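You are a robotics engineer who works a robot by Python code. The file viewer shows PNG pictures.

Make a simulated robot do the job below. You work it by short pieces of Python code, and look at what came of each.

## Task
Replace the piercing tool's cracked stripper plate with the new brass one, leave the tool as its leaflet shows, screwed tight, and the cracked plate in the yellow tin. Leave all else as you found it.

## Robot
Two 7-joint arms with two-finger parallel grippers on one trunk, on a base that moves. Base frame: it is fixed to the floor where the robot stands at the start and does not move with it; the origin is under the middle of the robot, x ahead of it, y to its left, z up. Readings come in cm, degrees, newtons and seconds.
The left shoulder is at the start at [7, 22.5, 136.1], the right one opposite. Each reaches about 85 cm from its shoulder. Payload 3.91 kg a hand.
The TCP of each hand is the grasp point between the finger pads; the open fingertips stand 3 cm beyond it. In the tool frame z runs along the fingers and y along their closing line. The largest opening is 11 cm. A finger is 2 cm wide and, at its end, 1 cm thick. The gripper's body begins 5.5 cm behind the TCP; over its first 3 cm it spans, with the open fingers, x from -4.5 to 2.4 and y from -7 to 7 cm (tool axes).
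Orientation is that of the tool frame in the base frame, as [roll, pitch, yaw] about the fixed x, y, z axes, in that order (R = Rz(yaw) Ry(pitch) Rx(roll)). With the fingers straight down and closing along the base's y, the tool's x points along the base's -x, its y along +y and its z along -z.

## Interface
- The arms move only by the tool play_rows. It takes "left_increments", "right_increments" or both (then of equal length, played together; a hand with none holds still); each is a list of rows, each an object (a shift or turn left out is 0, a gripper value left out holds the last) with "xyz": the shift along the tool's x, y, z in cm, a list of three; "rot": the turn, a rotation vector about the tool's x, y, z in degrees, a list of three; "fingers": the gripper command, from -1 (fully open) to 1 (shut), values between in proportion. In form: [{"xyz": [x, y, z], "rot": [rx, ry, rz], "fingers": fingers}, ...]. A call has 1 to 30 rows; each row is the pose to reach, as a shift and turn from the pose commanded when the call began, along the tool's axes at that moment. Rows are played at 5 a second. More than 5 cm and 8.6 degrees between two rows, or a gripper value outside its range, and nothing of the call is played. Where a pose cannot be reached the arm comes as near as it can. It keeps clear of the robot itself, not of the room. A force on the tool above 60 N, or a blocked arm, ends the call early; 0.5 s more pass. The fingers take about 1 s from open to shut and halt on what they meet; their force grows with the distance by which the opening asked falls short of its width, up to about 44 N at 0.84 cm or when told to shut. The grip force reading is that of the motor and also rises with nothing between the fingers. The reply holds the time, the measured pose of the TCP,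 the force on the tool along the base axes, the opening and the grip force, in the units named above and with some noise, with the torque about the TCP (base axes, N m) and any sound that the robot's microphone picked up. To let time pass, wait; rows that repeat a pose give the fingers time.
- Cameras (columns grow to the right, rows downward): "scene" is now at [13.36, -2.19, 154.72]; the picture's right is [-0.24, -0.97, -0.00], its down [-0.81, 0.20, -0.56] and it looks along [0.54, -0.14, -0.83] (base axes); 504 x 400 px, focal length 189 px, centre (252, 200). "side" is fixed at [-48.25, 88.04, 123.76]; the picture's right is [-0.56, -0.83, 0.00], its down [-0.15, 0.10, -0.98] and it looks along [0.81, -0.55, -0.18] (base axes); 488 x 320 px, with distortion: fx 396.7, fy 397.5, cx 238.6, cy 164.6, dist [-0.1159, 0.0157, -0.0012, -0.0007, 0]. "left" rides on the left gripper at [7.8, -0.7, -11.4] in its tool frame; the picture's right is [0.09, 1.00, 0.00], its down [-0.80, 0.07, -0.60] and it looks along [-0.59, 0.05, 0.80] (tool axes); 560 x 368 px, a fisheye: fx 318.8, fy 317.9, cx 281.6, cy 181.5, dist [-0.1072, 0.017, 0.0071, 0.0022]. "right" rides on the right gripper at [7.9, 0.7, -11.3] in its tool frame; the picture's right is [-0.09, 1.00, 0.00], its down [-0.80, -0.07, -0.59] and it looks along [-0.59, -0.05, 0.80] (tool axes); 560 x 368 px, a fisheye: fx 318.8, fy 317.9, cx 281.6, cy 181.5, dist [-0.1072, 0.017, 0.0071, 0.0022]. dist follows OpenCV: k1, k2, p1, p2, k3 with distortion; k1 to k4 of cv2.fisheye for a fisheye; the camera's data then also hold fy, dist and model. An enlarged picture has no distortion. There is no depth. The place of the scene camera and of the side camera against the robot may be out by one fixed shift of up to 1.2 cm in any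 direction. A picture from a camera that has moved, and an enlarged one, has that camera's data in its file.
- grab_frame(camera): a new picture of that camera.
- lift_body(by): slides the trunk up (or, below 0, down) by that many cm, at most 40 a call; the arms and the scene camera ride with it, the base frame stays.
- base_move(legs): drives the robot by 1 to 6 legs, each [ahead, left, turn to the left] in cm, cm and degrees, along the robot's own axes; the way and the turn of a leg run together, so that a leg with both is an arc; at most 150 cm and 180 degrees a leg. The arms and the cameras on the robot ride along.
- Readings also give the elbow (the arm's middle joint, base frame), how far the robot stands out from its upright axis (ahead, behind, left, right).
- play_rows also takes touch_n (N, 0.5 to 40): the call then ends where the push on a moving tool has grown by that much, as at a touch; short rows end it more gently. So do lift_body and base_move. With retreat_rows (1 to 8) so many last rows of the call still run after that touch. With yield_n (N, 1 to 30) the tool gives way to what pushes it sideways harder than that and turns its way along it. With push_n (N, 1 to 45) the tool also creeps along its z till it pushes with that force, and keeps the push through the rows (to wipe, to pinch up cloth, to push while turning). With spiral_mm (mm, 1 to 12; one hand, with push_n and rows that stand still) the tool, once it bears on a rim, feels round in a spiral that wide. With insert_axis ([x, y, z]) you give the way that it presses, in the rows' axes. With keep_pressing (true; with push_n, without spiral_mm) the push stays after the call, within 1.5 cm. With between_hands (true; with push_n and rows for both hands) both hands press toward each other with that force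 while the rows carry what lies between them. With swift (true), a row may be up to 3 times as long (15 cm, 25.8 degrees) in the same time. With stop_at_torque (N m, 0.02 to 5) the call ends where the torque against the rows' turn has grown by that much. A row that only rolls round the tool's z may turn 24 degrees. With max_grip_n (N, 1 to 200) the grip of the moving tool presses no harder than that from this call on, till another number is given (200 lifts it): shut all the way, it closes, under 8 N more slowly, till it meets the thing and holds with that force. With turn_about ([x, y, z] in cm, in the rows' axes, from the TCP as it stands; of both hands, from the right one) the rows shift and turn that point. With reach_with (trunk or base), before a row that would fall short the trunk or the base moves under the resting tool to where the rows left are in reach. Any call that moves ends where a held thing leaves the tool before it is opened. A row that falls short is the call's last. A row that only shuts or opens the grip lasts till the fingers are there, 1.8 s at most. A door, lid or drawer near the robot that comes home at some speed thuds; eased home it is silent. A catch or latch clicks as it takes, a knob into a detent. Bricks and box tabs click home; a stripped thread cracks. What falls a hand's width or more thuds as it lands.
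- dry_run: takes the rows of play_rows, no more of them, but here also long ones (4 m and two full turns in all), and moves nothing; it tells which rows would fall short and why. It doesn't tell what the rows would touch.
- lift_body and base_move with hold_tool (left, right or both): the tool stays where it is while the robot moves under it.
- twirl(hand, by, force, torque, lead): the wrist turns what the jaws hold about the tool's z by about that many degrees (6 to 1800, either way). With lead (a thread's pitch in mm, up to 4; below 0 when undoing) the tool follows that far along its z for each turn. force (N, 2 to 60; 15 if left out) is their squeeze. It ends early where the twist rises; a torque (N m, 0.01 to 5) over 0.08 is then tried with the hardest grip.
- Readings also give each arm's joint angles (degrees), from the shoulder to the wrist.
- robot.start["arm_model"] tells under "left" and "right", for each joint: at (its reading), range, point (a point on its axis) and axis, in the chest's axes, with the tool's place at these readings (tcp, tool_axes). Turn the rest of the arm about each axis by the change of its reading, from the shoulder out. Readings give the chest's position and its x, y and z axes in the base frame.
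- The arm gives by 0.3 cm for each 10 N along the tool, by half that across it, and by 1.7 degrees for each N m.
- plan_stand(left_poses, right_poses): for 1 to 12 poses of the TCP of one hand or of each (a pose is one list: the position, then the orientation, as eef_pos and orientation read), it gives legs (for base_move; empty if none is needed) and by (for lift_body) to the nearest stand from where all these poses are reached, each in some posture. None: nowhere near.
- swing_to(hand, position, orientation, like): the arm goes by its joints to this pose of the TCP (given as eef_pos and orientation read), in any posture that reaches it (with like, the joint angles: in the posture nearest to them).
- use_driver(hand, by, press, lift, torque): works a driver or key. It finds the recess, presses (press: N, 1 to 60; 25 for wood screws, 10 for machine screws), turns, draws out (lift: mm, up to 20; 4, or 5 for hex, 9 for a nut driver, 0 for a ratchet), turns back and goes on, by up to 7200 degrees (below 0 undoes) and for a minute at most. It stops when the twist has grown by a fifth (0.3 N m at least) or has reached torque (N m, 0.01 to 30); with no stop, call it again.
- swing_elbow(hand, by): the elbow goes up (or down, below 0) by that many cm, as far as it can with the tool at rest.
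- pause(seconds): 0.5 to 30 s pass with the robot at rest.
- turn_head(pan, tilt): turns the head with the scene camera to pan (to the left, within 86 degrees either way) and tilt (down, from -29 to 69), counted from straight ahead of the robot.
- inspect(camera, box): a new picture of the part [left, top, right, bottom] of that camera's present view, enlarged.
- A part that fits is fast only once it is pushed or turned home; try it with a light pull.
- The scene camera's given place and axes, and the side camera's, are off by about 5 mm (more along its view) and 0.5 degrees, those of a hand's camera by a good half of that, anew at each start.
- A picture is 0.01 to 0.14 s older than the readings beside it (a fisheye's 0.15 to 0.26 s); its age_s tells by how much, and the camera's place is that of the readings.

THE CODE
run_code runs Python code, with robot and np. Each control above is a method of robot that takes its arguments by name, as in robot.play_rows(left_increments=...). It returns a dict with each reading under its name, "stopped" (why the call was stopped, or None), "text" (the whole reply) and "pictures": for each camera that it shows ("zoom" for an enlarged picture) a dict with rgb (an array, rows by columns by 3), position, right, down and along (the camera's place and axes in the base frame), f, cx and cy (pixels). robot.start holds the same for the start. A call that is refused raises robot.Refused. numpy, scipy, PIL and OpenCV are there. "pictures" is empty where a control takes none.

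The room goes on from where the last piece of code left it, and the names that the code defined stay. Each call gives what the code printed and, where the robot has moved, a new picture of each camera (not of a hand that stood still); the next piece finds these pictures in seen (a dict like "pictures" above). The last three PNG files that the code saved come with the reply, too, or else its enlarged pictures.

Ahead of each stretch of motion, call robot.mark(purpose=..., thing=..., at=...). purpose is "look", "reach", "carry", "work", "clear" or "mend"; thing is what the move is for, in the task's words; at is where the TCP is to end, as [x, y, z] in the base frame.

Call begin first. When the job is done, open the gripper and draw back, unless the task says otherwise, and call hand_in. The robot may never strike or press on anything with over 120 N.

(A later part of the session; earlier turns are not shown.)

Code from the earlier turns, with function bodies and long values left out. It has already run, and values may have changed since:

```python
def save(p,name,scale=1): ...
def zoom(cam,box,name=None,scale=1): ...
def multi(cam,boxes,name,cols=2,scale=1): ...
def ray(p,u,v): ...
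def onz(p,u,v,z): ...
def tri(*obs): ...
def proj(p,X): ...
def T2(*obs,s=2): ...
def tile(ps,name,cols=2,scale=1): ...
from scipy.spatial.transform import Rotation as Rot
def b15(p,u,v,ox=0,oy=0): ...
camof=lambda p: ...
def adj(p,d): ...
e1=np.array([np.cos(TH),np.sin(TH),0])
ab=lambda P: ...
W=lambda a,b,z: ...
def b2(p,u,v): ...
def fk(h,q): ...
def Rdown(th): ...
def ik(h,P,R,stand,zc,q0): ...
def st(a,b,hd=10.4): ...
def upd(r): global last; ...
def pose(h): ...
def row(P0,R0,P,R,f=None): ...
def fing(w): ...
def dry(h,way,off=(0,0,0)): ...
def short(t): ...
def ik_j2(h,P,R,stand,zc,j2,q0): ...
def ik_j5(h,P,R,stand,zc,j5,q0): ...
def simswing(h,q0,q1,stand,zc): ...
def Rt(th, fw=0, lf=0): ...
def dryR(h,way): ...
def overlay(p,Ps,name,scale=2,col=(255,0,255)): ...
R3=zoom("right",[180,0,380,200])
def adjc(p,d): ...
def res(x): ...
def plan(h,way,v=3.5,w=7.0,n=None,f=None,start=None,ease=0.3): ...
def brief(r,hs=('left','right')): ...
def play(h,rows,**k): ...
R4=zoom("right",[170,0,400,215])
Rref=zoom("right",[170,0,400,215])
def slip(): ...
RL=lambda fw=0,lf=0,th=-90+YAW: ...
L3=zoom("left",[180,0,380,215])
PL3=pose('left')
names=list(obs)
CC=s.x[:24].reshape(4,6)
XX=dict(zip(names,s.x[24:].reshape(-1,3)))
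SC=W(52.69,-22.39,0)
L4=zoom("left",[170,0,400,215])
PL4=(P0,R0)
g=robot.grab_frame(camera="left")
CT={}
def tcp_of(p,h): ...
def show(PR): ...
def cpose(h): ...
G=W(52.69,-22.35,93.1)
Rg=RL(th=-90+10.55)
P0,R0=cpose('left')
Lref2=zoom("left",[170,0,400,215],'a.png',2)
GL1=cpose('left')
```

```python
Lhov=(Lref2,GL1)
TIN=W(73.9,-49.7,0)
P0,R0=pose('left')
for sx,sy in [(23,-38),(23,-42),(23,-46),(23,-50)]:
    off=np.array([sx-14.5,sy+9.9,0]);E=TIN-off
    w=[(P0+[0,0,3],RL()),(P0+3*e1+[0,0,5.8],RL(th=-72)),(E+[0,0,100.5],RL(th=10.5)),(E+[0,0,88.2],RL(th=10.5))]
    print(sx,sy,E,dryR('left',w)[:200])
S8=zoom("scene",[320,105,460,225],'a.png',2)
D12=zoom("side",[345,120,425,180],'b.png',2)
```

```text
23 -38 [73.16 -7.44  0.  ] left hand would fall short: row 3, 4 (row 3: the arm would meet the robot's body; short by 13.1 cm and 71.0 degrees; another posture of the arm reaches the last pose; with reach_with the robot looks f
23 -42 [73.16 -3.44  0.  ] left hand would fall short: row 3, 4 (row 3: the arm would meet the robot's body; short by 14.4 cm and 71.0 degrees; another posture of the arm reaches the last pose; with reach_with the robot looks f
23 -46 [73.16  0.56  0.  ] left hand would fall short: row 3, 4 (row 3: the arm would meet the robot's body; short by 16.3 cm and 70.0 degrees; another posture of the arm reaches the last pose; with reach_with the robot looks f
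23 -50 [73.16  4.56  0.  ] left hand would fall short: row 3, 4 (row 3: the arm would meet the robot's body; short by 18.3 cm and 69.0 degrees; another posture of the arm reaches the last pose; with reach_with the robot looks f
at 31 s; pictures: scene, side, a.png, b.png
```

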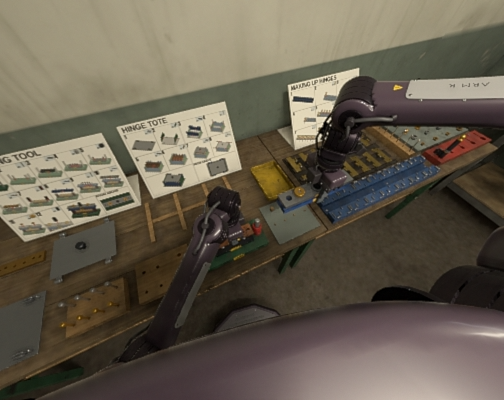

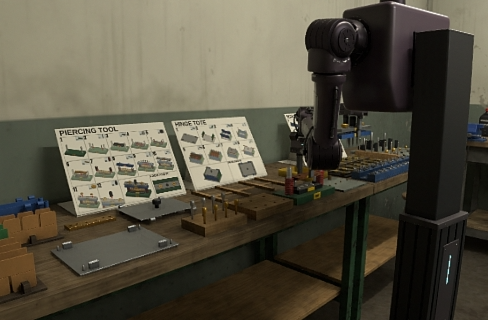

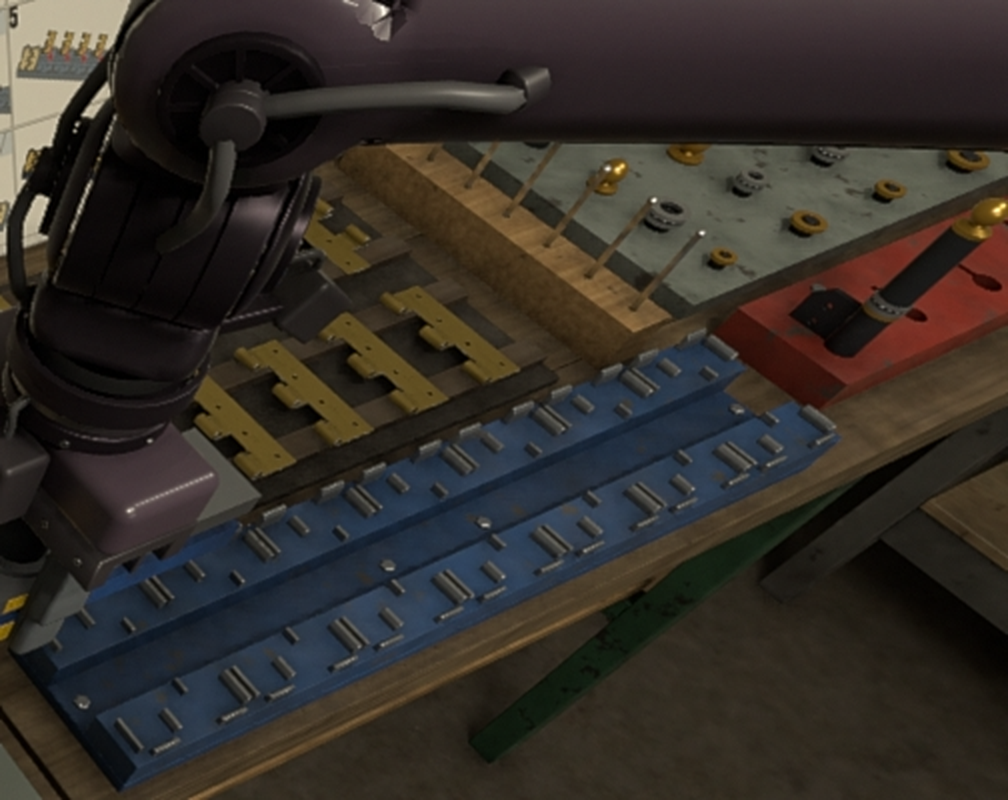

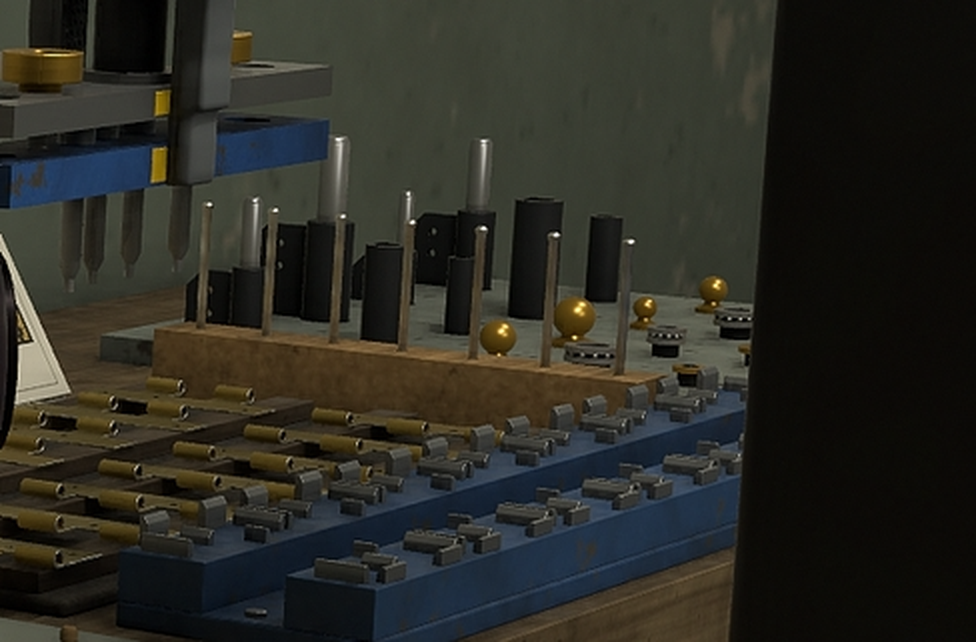

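```python
S8a=adjc(S8,CC[0])
print(ab(onz(*b2(S8a,838,345),88)),ab(tri(b2(S8a,701,235),b2(adjc(D12,CC[1]),629,240))[0]))
P0,R0=pose('left')
for sx,sy in [(23,-42),(23,-48)]:
  off=np.array([sx-14.5,sy+9.9,0]);E=TIN-off
  for nm,w in {
   'fwd low':[(P0+2*e1+[0,0,1],RL()),(P0+9*e1+[0,0,1],RL()),(E+[0,0,96],RL(th=10.5))],
   'fwd low2':[(P0+2*e1+[0,0,1],RL()),(P0+9*e1+[0,0,1],RL(th=-65)),(E+[0,0,101],RL(th=10.5))],
   'tilt':[(P0+2*e1+[0,0,1.5],RL()),(P0+9*e1+[0,0,3],RL(12,0,-65)),(E+[-3,-3,101],RL(18,0,-20)),(E+[0,0,101],RL(th=10.5))],
   'tilt only':[(P0+2*e1+[0,0,1.5],RL()),(P0+9*e1+[0,0,3],RL(12,0,-65)),(E+[0,0,101],RL(18,0,10.5))],
   'neg':[(P0+2*e1+[0,0,1],RL()),(P0+9*e1+[0,0,1],RL(th=-95)),(E+[0,0,101],RL(th=-169.5))],
  }.items():
    rows=plan('left',w,v=3.6,w=7.2,ease=0.2)+[row(P0,R0,E+[0,0,88.2],RL(th=10.5 if nm!='neg' else -169.5))]
    print(sy,nm,len(rows),robot.dry_run(left_increments=rows[:30])['text'][:190])
```

```text
[  50.76 -132.18   88.  ] [  59.43 -119.89   95.86]
-42 fwd low 20 left hand would fall short: row 17, 18, 19, 20 (row 17: the arm would meet the robot's body; short by 0.6 cm and 8.0 degrees; another posture of the arm reaches the last pose; with reach_wit
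-42 fwd low2 18 left hand would fall short: row 11, 12, 13, 14, 15, 16, 17, 18 (row 11: the arm would meet the robot's body; short by 0.5 cm and 3.0 degrees; another posture of the arm reaches the last pose
-42 tilt 20 left hand would fall short: row 13, 14, 15, 16, 17, 18, 19, 20 (row 13: the arm would meet the robot's body; short by 0.9 cm and 7.0 degrees; another posture of the arm reaches the last pose
-42 tilt only 19 left hand would fall short: row 19 (row 19: the arm would meet the robot's body; short by 7.0 cm and 11.0 degrees; another posture of the arm reaches the last pose; with reach_with the robot
-42 neg 18 every row is in reach
-48 fwd low 20 left hand would fall short: row 17, 18, 19, 20 (row 17: the arm would meet the robot's body; short by 1.3 cm and 6.0 degrees; another posture of the arm reaches the last pose; with reach_wit
-48 fwd low2 18 left hand would fall short: row 11, 12, 13, 14, 15, 16, 17, 18 (row 11: the arm would meet the robot's body; short by 1.5 cm and 7.0 degrees; another posture of the arm reaches the last pose
-48 tilt 20 left hand would fall short: row 13, 14, 15, 16, 17, 18, 19, 20 (row 13: the arm would meet the robot's body; short by 1.0 cm and 7.0 degrees; another posture of the arm reaches the last pose
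-48 tilt only 19 every row is in reach
-48 neg 18 every row is in reach
at 31 s; pictures: scene, side
```

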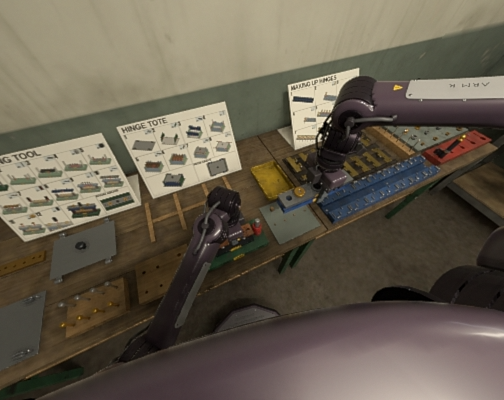

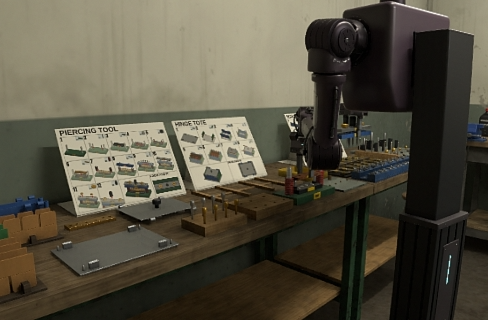

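```python
off=np.array([23-14.5,-48+9.9,0]);E=TIN-off
P0,R0=pose('left')
w=[(P0+2*e1+[0,0,1.8],RL()),(P0+9*e1+[0,0,3.5],RL(12,0,-68)),(E+[0,0,100],RL(18,0,10.5))]
rows=plan('left',w,v=3.6,w=7.2,ease=0.2)
# clearance of the plate's corners to the posts
cl=[]
for rw in rows:
    P=P0+R0@rw['xyz'];R=R0@Rot.from_rotvec(np.radians(rw['rot'])).as_matrix()
    cs=[P+R@[x,y,z] for x in np.linspace(-7.3,7.3,9) for y in(-2,0,2) for z in(2.2,3.2)]
    cl.append(min(np.hypot(*(c-XX[k])[:2])-(1.5 if c[2]<93.6 else 0.95) if c[2]<97.5 else 9 for c in cs for k in('pL','pR')))
print(np.round(cl,1))
fin=[row(P0,R0,E+[0,0,93],RL(6,0,10.5)),row(P0,R0,E+[0,0,90.5],RL(0,0,10.5)),row(P0,R0,E+[0,0,88],RL(th=10.5))]
t=robot.dry_run(left_increments=rows+fin)['text'];print(len(rows),t)
if 'every row' in t and min(cl)>0.6:
    r=play('left',rows)
    if r['stopped'] is None:
        r=upd(robot.base_move(legs=[[8.7,-38.1,0]]));brief(r);print(r['robot x, y, heading'])
slip();
```

```text
[0.8 1.3 2.3 4.5 6.  6.6 7.2 7.8 8.4 9.  9.  9.  9.  9.  9.  9.  9.  9. ]
18 every row is in reach
t 34.9 stopped None
left [73.22, 2.47, 100.27] [-176.4, 17.6, -169.3] F [0.0, -0.4, -4.9] T [-0.01, 0.04, -0.02] open 3.92 44.5 q [20.9, -0.1, -22.0, 89.4, 37.7, -92.0, -5.2]
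  > left joints allow a turn about the tool's z of: [270.0, -220.0]
t 38.1 stopped None
left [81.65, -35.39, 100.16] [-176.5, 17.6, -169.5] F [0.0, 0.1, -4.8] T [0.0, 0.05, -0.01] open 3.92 43.5 q [20.9, -0.1, -22.0, 89.4, 37.7, -92.1, -5.2]
right [66.13, -77.87, 108.53] [-179.8, 0.0, -79.8] F [0.4, -0.5, -27.4] T [0.0, -0.01, 0.04] open 4.62 43.9 q [122.5, 59.8, -131.9, 114.9, -71.4, 8.3, 40.1]
[23.35, -47.75, -0.2]
slip px [(0, 0, 0.91), (0, -1, 0.94), (0, 0, 0.88)]
at 38 s; pictures: scene, right, left, side, 248_zoom.png
```

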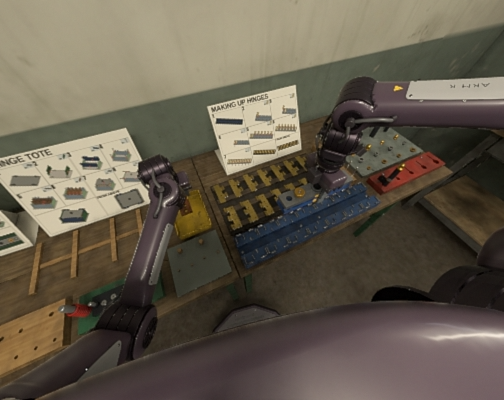

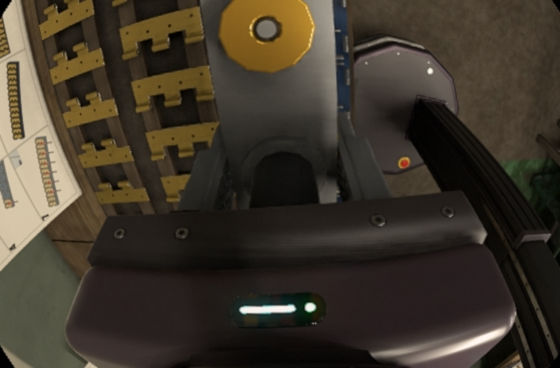

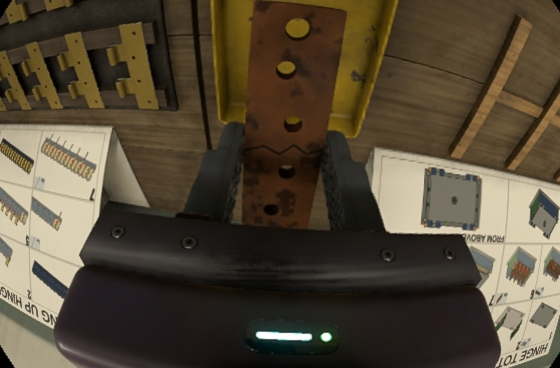

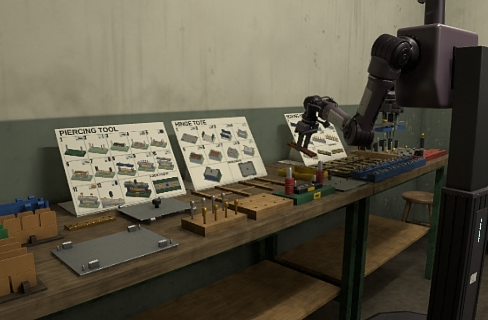

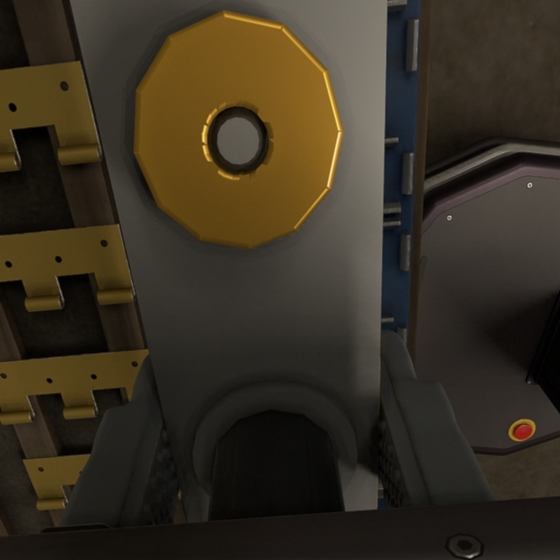

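```python
p=adjc(robot.grab_frame(camera="left")['pictures']['left'],CC[2])
rim=[W(a,b,87.9) for a in np.linspace(64.5,83.2,5) for b in(-43.3,-56.1)]
overlay(p,rim,'a.png')
print([ab(onz(p,u,v,87.9)) for u,v in[(219,122),(358,137),(211,10),(397,10)]])
S9=adjc(zoom("scene",[150,170,240,250]),CC[0]);overlay(S9,rim,'b.png',1.5)
```

```text
[array([ 83.07, -55.86,  87.9 ]), array([ 82.86, -42.9 ,  87.9 ]), array([ 71.51, -55.94,  87.9 ]), array([ 69.6 , -42.86,  87.9 ])]
at 38 s; pictures: a.png, b.png
```

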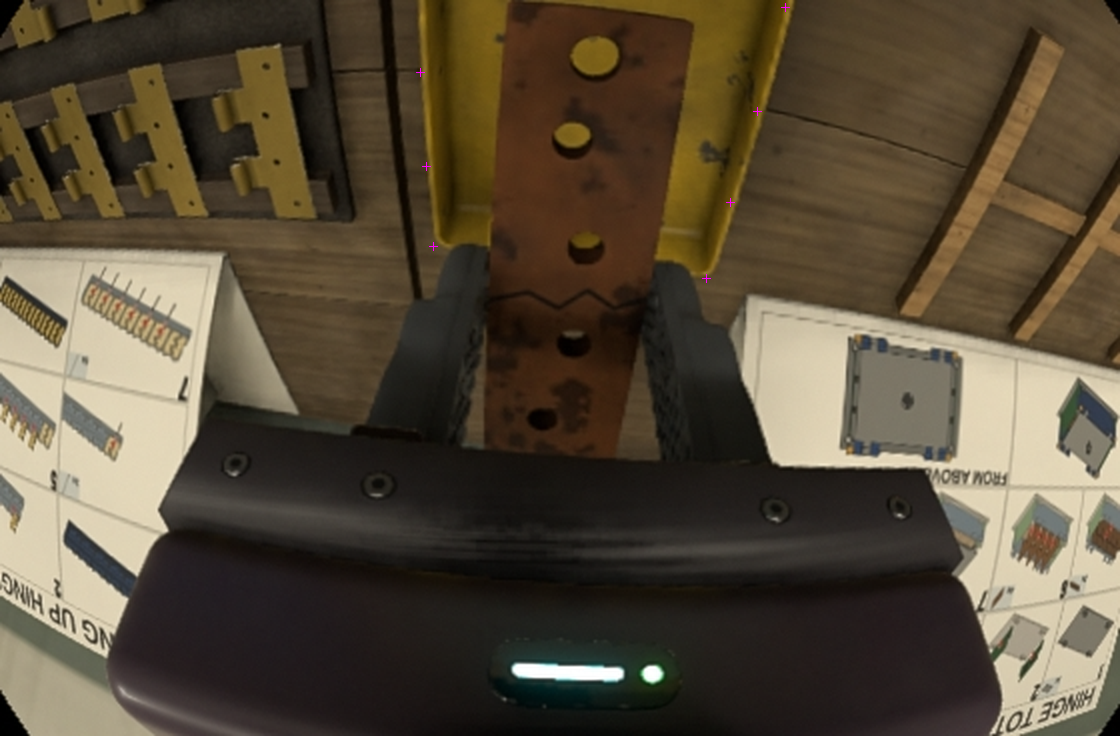

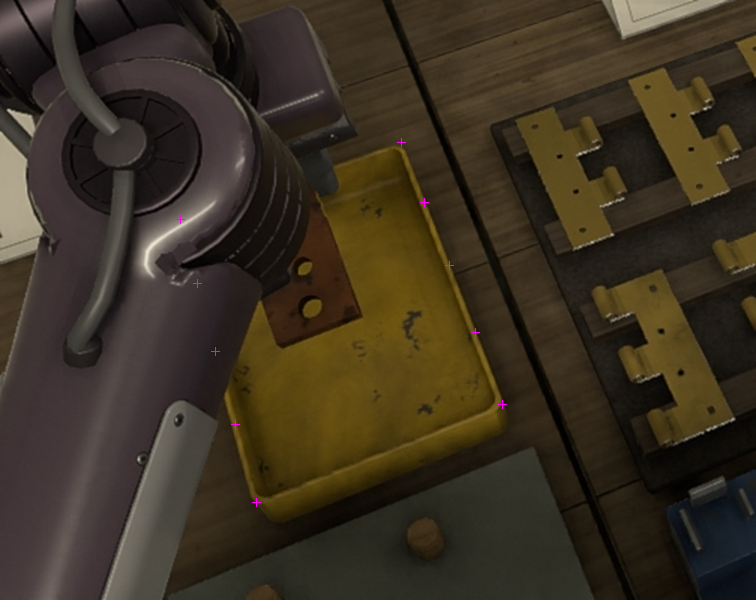

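```python
TIN=W(73.7,-49.6,0)
rows=plan('left',[(TIN+[0,0,93.5],RL(6,0,10.5)),(TIN+[0,0,90.8],RL(0,0,10.5)),(TIN+[0,0,89.4],RL(0,0,10.5))],v=2.2,w=4.5)
t=robot.dry_run(left_increments=rows)['text'];print(len(rows),t)
if 'every row' in t:
    r=play('left',rows)
    if r['stopped'] is None:
        P0,R0=pose('left')
        r=play('left',[row(P0,R0,P0-[0,0,z],R0) for z in np.arange(0.25,2.01,0.25)],touch_n=3)
```

```text
8 every row is in reach
t 40.5 stopped None
left [81.42, -35.44, 89.36] [-179.8, 0.1, -169.6] F [-0.4, 0.5, -4.2] T [-0.01, -0.01, -0.03] open 3.92 43.5 q [28.0, -7.7, -12.8, 61.1, 31.1, -89.2, -5.6]
  > left joints allow a turn about the tool's z of: [340.0, -50.0]
t 42.0 stopped stopped in row 5 (left hand): the force on the tool changed by as much as was asked; the commanded pose now lies on the row's line, as far along as the tool got
left [81.4, -35.56, 88.61] [-179.8, 0.1, -169.6] F [0.4, 0.3, -3.8] T [0.03, -0.07, -0.02] open 3.92 44.0 q [27.8, -8.1, -11.9, 59.8, 30.6, -87.6, -5.6]
  > left joints allow a turn about the tool's z of: [340.0, -40.0]
  > stopped in row 5 (left hand): the force on the tool changed by as much as was asked; the commanded pose now lies on the row's line, as far along as the tool got
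at 42 s; pictures: scene, left, side
```

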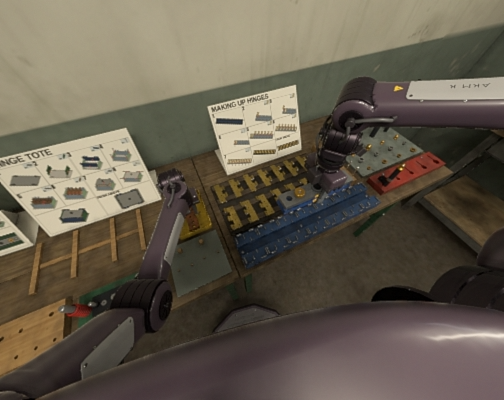

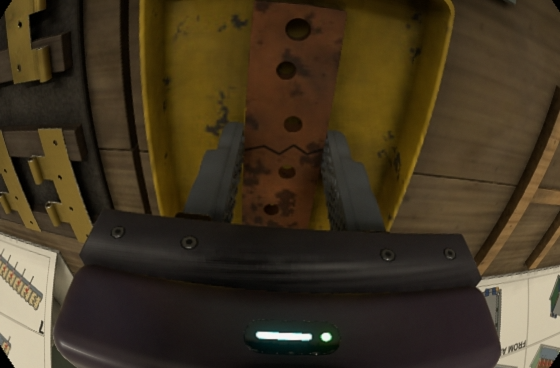

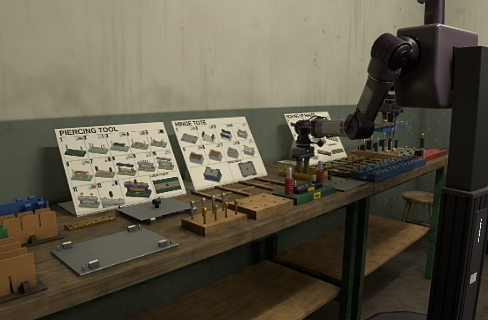

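```python
NP=(XX['n h1']+XX['n h6'])/2;NP[2]=0;print(NP)
SN=np.array([14,16,0.]);cur=np.array([23.35,-47.75,0]);off=SN-cur
E=NP-off
P0,R0=pose('left')
op=[row(P0,R0,P0,R0,fing(5.8))]*3
for nm,w in {'a':[(P0+[0,0,4],RL(0,0,12)),(P0+[-1,8,8.5],RL(8,0,40)),(E+[0,0,98],RL(0,0,100.4))]}.items():
    rows=op+plan('left',w,v=3.8,w=7.2,ease=0.2)
    t=robot.dry_run(left_increments=rows+[row(P0,R0,E+[0,0,88],RL(0,0,100.4))])['text'];print(len(rows),t)
if 'every row' in t:
    robot.mark(purpose="clear",thing="cracked stripper plate",at=list(E+[0,0,98]))
    r=play('left',rows)
S10=zoom("scene",[150,170,240,250],'a.png',1.5)
```

```text
[67.44 62.08  0.  ]
20 every row is in reach
t 47.6 stopped None
left [76.88, -1.6, 98.1] [-179.9, -0.1, -79.6] F [0.0, -0.1, -0.3] T [0.03, 0.02, 0.03] open 5.74 0.1 q [25.8, 15.2, 17.6, 73.9, 24.1, -104.0, 54.9]
  > left joints allow a turn about the tool's z of: [40.0, -160.0]
at 48 s; pictures: scene, left, side, a.png
```

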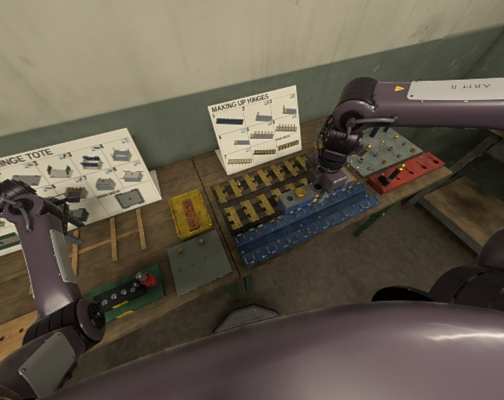

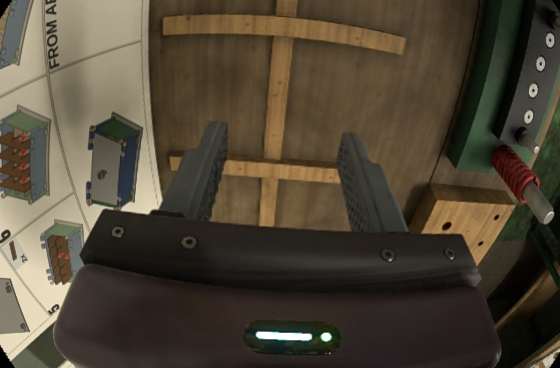

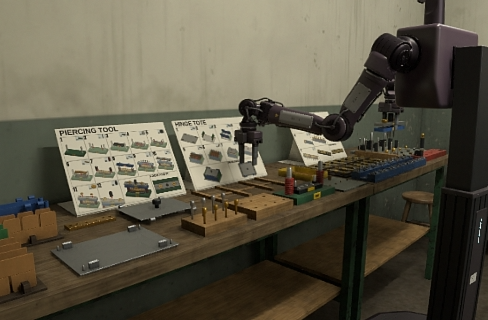

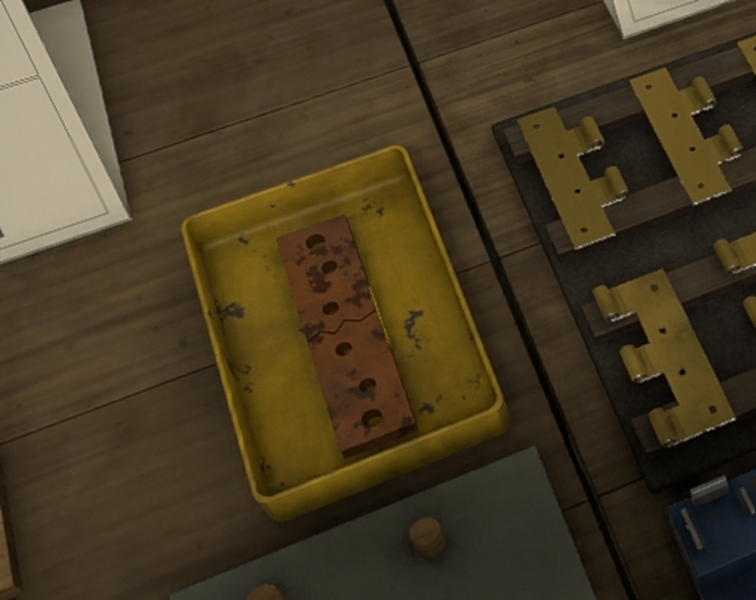

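```python
robot.mark(purpose="reach",thing="new brass stripper plate",at=[67.4,62.1,88.2])
r=upd(robot.base_move(legs=[[-9.55,63.7,0]]));brief(r);print(r['robot x, y, heading'])
slip()
L5=zoom("left",[170,0,400,215]);L5a=adjc(L5,CC[2]);overlay(L5a,[XX[k] for k in names if k.startswith('n ')],'a.png')
```

```text
t 51.6 stopped None
left [67.88, 62.27, 98.28] [-180.0, 0.0, -79.6] F [0.4, 0.4, 0.7] T [-0.01, 0.03, 0.01] open 5.74 0.0 q [25.9, 15.2, 17.5, 73.8, 24.1, -104.0, 55.0]
right [57.12, -14.01, 108.47] [-179.8, 0.0, -79.8] F [-0.2, -0.9, -27.0] T [0.03, -0.01, 0.0] open 4.62 43.5 q [122.6, 60.1, -132.0, 114.8, -71.4, 8.2, 39.7]
[14.52, 16.16, -0.3]
slip px [(0, 0, 0.95), (1, -1, 0.95), (0, 0, 0.97)]
at 52 s; pictures: scene, right, left, side, a.png
```

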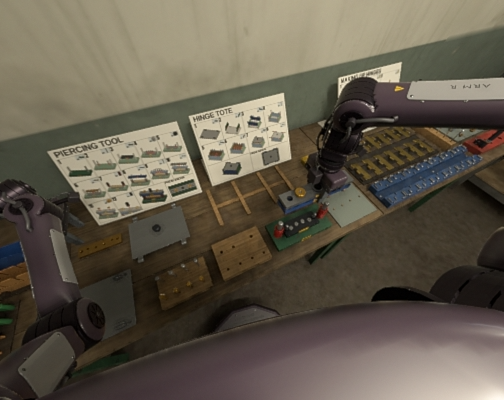

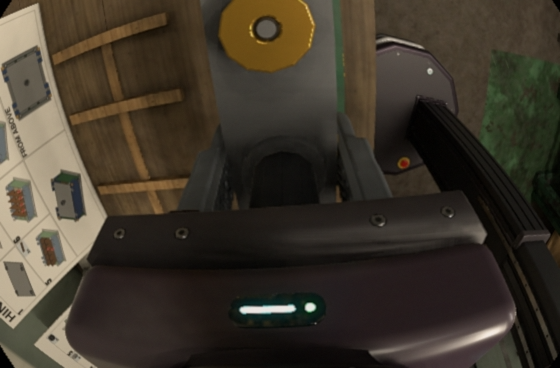

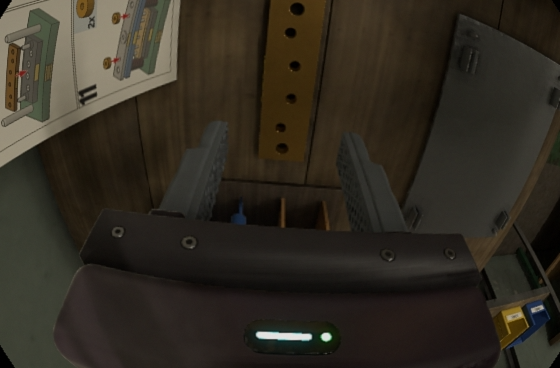

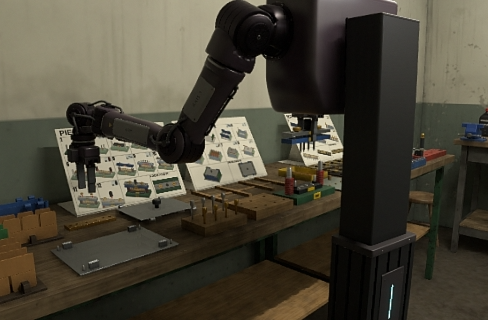

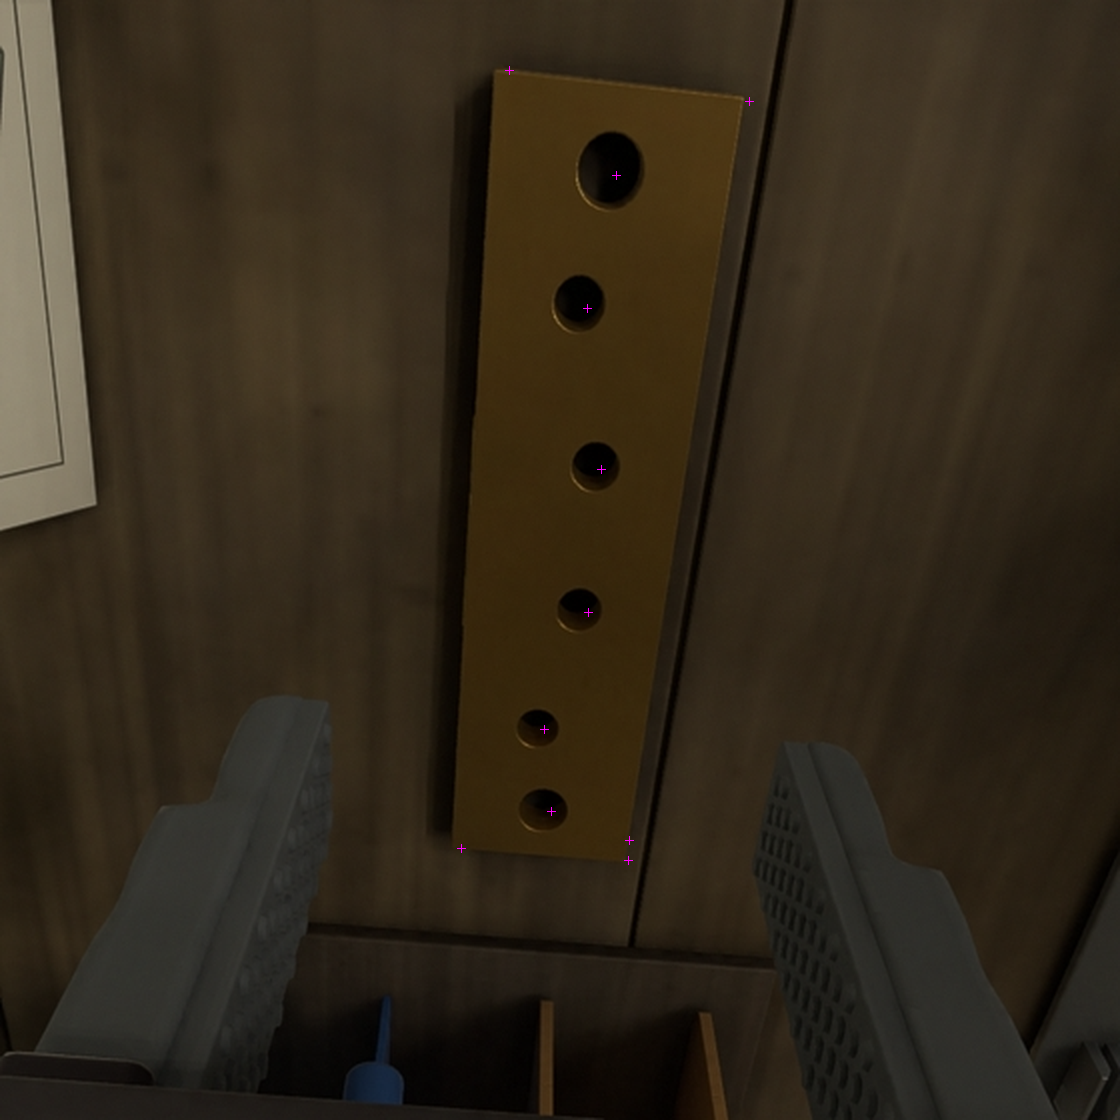

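```python
h6=onz(*b2(L5a,609,170),86.0);h1=onz(*b2(L5a,542,809),86.0);print(ab(h6),ab(h1),np.linalg.norm(h6-h1))
NP=(h6+h1)/2;NP[2]=0;d=h1-h6;ny=np.degrees(np.arctan2(-d[0],d[1]));print(NP,ny)
Pm=(pose('left')[0]+cpose('left')[0])/2;print(*show(pose('left')),*show(cpose('left')))
rows=plan('left',[(NP+[0,0,91.5],RL(0,0,90+ny)),(NP+[0,0,88.4],RL(0,0,90+ny))],v=1.9,ease=0.35,start=(Pm,pose('left')[1]))
t=robot.dry_run(left_increments=rows)['text'];print(len(rows),t)
if 'every row' in t: r=play('left',rows)
print(*show(pose('left')),*show(cpose('left')))
D13=zoom("side",[62,200,116,236],'b.png',2)
L6=zoom("left",[170,0,400,215],'a.png',2)
```

```text
[77.71 42.73 86.  ] [77.71 54.94 86.  ] 12.21123592718294
[67.62 62.06  0.  ] 10.39929830697131
[78.01 48.99 98.28] [180.    0.  -79.6] [78.05 49.   98.29] [179.91   0.08 -79.69]
9 every row is in reach
t 54.6 stopped None
left [67.51, 62.02, 88.15] [179.9, 0.0, -79.6] F [0.0, -0.6, -1.2] T [0.04, 0.0, 0.01] open 5.74 0.0 q [25.8, 10.5, 22.8, 60.5, 22.7, -87.9, 53.1]
  > left joints allow a turn about the tool's z of: [340.0, -240.0]
[77.6  48.81 88.15] [179.9   0.  -79.6] [77.55 48.94 88.15] [179.87  -0.05 -79.57]
at 55 s; pictures: scene, left, side, b.png, a.png
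```

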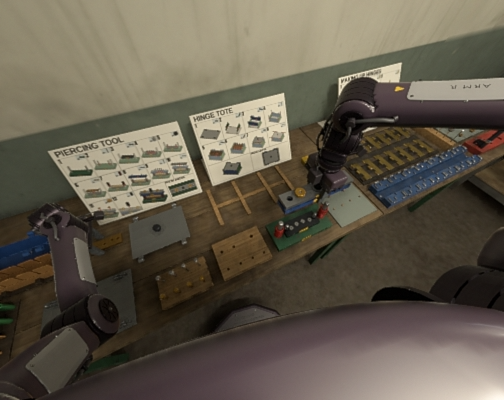

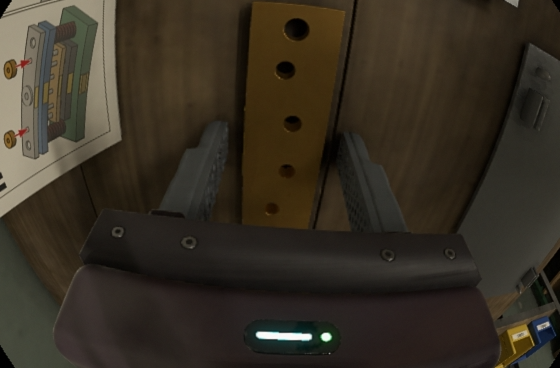

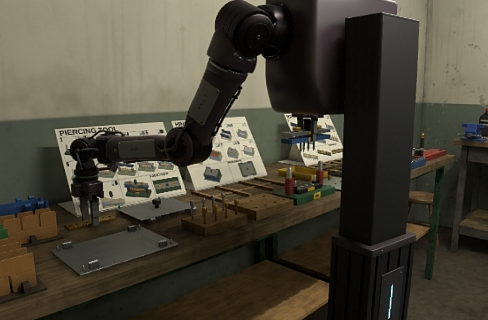

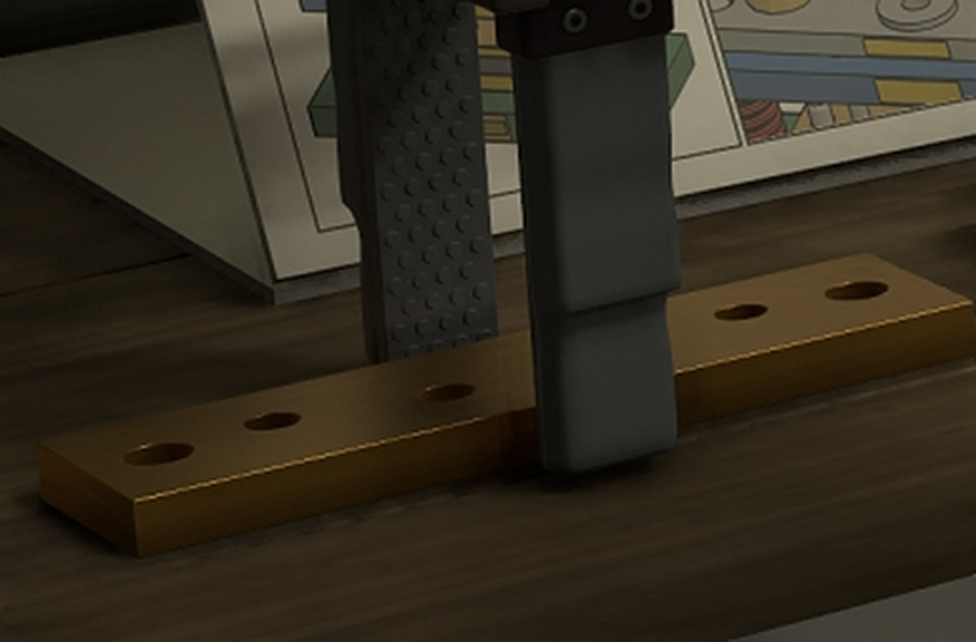

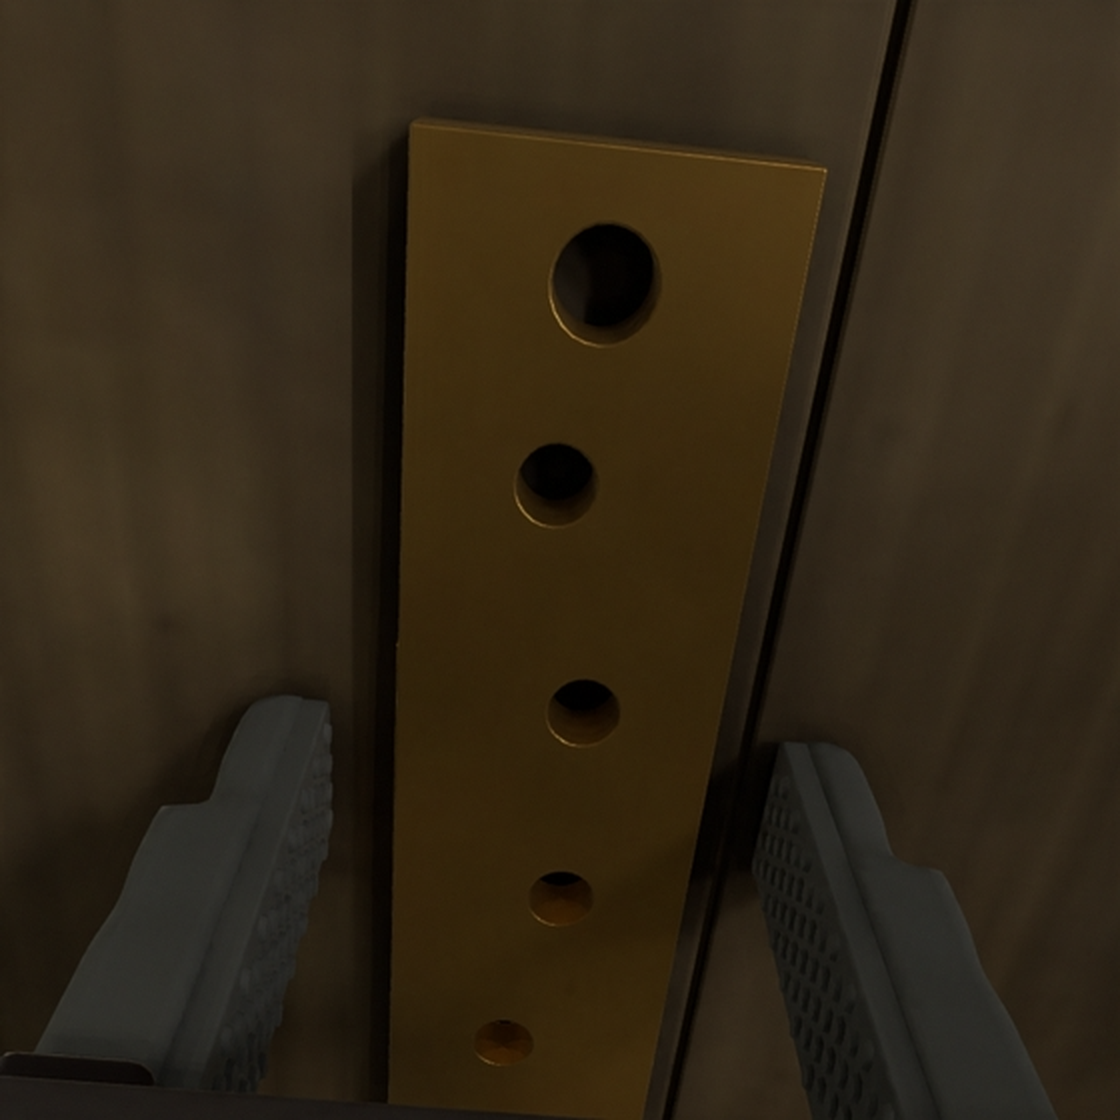

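```python
P0,R0=pose('left')
r=play('left',[row(P0,R0,P0,R0,fing(4.6)),row(P0,R0,P0,R0,1),row(P0,R0,P0,R0,1)])
L7=zoom("left",[170,0,400,215],'a.png',2)
cur=np.array([14.52,16.16,0]);SB=np.array([14.5,-9.9,0]);off=SB-cur
P0,R0=pose('left');E=SC+9*e1-off
for nm,w in {
 'a':[(P0+[0,0,3],RL(0,0,100)),(P0+[-1,-4,8],RL(10,0,75)),(P0+[-1,-22,11],RL(20,0,10)),(P0+[-2,-38,11.5],RL(15,0,-45)),(E+[0,0,101.5],RL(0,0,-79.4))],
 'b':[(P0+[0,0,3],RL(0,0,100)),(P0+[-1,-4,8],RL(8,0,75)),(P0+[0,-22,10],RL(12,0,10)),(P0+[-1,-38,11],RL(10,0,-45)),(E+[0,0,101.5],RL(0,0,-79.4))],
 }.items():
    rows=plan('left',w,v=4,w=7.6,ease=0.15)
    print(nm,len(rows),max(np.degrees((Rot.from_rotvec(np.radians(a['rot'])).inv()*Rot.from_rotvec(np.radians(b['rot']))).magnitude()) for a,b in zip(rows,rows[1:])),robot.dry_run(left_increments=rows)['text'][:250])
print(E)
```

```text
t 56.1 stopped None
left [67.64, 62.13, 88.19] [179.9, 0.1, -79.6] F [-1.2, -2.2, 1.7] T [0.38, 0.09, 0.08] open 3.97 44.1 q [25.9, 10.5, 22.6, 60.4, 22.8, -87.9, 53.2]
  > left joints allow a turn about the tool's z of: [340.0, -240.0]
a 30 7.273332028409758 left hand would fall short: row 21, 22, 23, 24, 25, 26, 27, 28, 29, 30 (row 21: the arm would meet the robot's body; short by 2.4 cm and 8.0 degrees; another posture of the arm reaches the last pose; with reach_with the robot looks for a place from w
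b 30 7.156386470421514 left hand would fall short: row 18, 19, 20, 21, 22, 23, 24, 25, 26, 27, 28, 29, 30 (row 18: the arm would meet the robot's body; short by 1.1 cm and 4.0 degrees; another posture of the arm reaches the last pose; with reach_with the robot looks for a 
[64.74 15.17  0.  ]
at 56 s; pictures: scene, left, side, a.png
```

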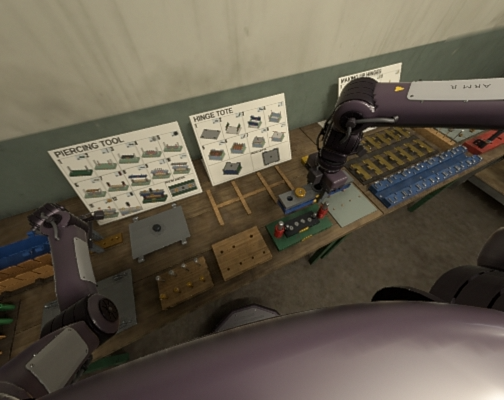

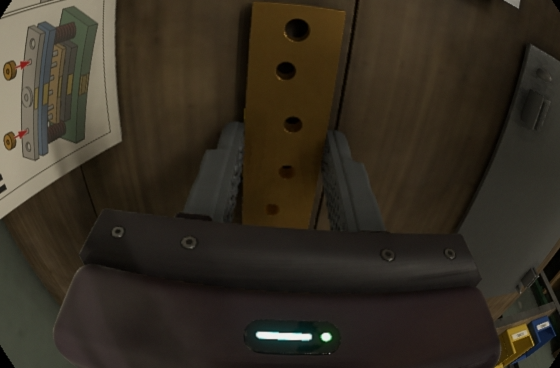

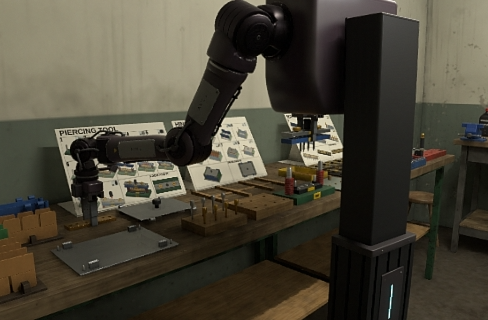

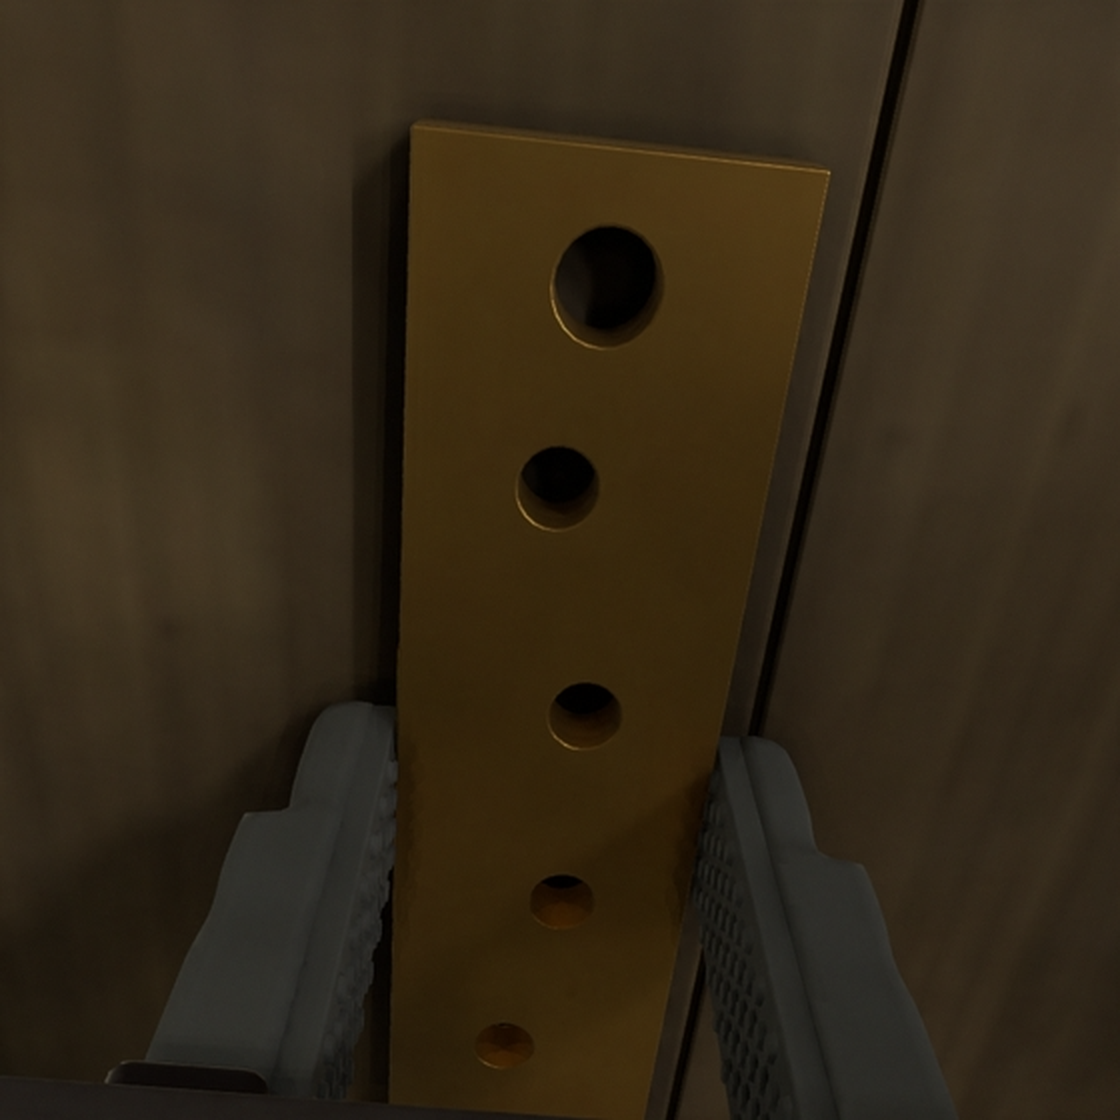

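```python
def poses(h,rows):
    P0,R0=pose(h);return [(P0+R0@rw['xyz'],R0@Rot.from_rotvec(np.radians(rw['rot'])).as_matrix()) for rw in rows]
cands={
 'c':[(P0+[0,0,3],RL(0,0,98)),(P0+[-1,-4,7.5],RL(12,3,65)),(P0+[0,-16,9],RL(22,3,5)),(P0+[-1,-31,9.5],RL(20,0,-50)),(E+[0,0,98],RL(0,0,-79.4))],
 'd':[(P0+[0,0,3],RL(0,0,98)),(P0+[-1,-4,7.5],RL(10,3,65)),(P0+[0,-15,9],RL(18,3,5)),(P0+[-1,-28,9.5],RL(15,0,-50)),(E+[0,0,98],RL(0,0,-79.4))],
 'e':[(P0+[0,0,3],RL(0,0,98)),(P0+[-1,-4,7.5],RL(14,3,65)),(P0+[0,-16,9.5],RL(26,3,5)),(P0+[-1,-31,10],RL(25,-5,-50)),(E+[0,0,98],RL(0,0,-79.4))],
}
for nm,w in cands.items():
    rows=plan('left',w,v=4.2,w=7.6,ease=0.15,n=29)
    print(nm,len(rows),max(np.degrees((Rot.from_rotvec(np.radians(a['rot'])).inv()*Rot.from_rotvec(np.radians(b['rot']))).magnitude()) for a,b in zip(rows,rows[1:])),max(np.linalg.norm(np.subtract(a['xyz'],b['xyz'])) for a,b in zip(rows,rows[1:])),robot.dry_run(left_increments=rows+[row(P0,R0,SC-off+[0,0,96],RL())])['text'][:250])
    out=[]
    for P,R in poses('left',rows):
        cs=np.array([ab(P+R@[x,y,3.1]) for x in(-7.3,7.3) for y in(-2,2)]);out.append([cs[:,0].max(),cs[:,1].min(),cs[:,1].max(),cs[:,2].min()])
    print(np.round(out,1)[::2].T)
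print('knob',ab(tri((adjc(robot.start['pictures']['scene'],CC[0]),117.3,204.5),(adjc(robot.start['pictures']['side'],CC[1]),156.5,199.5))[0]))
```

```text
c 29 7.532668370827669 3.3411255903714947 every row is in reach
[[79.9 80.6 81.6 82.3 83.1 83.6 83.5 82.9 82.3 81.  79.  76.4 73.  70.
  68.4]
 [41.6 41.3 40.  38.2 36.7 35.1 33.4 30.9 25.6 20.4 15.1  9.5  3.3 -1.6
  -4.1]
 [56.2 56.3 55.1 52.5 49.3 45.1 40.2 35.8 34.1 31.8 28.7 24.4 18.4 13.2
  10.5]
 [86.4 89.1 90.8 91.3 91.4 91.4 91.5 91.5 91.7 91.9 92.3 92.9 93.9 94.6
  94.9]]
d 29 7.46871779480925 4.025191993858703 every row is in reach
[[79.9 80.6 81.6 82.3 83.1 83.6 83.6 83.1 82.6 81.4 79.5 77.  73.4 70.1
  68.4]
 [41.6 41.3 40.  38.2 36.8 35.4 34.1 31.9 27.1 22.7 18.  12.8  5.5 -0.9
  -4.1]
 [56.2 56.3 55.  52.5 49.3 45.4 40.8 36.8 35.6 34.1 31.6 27.6 20.6 14.
  10.5]
 [86.4 89.1 90.8 91.5 91.7 91.8 91.9 91.9 92.1 92.4 92.7 93.3 94.1 94.6
  94.9]]
e 29 7.679008233670325 3.21290514594324 every row is in reach
[[79.9 80.7 81.7 82.4 83.2 83.6 83.5 82.9 82.2 80.8 78.6 76.  72.7 69.9
  68.4]
 [41.6 41.3 40.  38.1 36.6 35.  33.3 30.5 25.1 19.7 14.2  8.7  2.8 -1.8
  -4.1]
 [56.2 56.3 55.1 52.5 49.2 44.9 39.9 35.6 33.7 31.2 27.9 23.5 17.9 13.
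  10.5]
 [86.4 89.1 90.6 91.2 91.4 91.5 91.6 91.7 91.8 91.9 92.2 92.8 93.8 94.6
  94.9]]
knob [74.07 27.73 89.07]
at 56 s; pictures: scene, side
```

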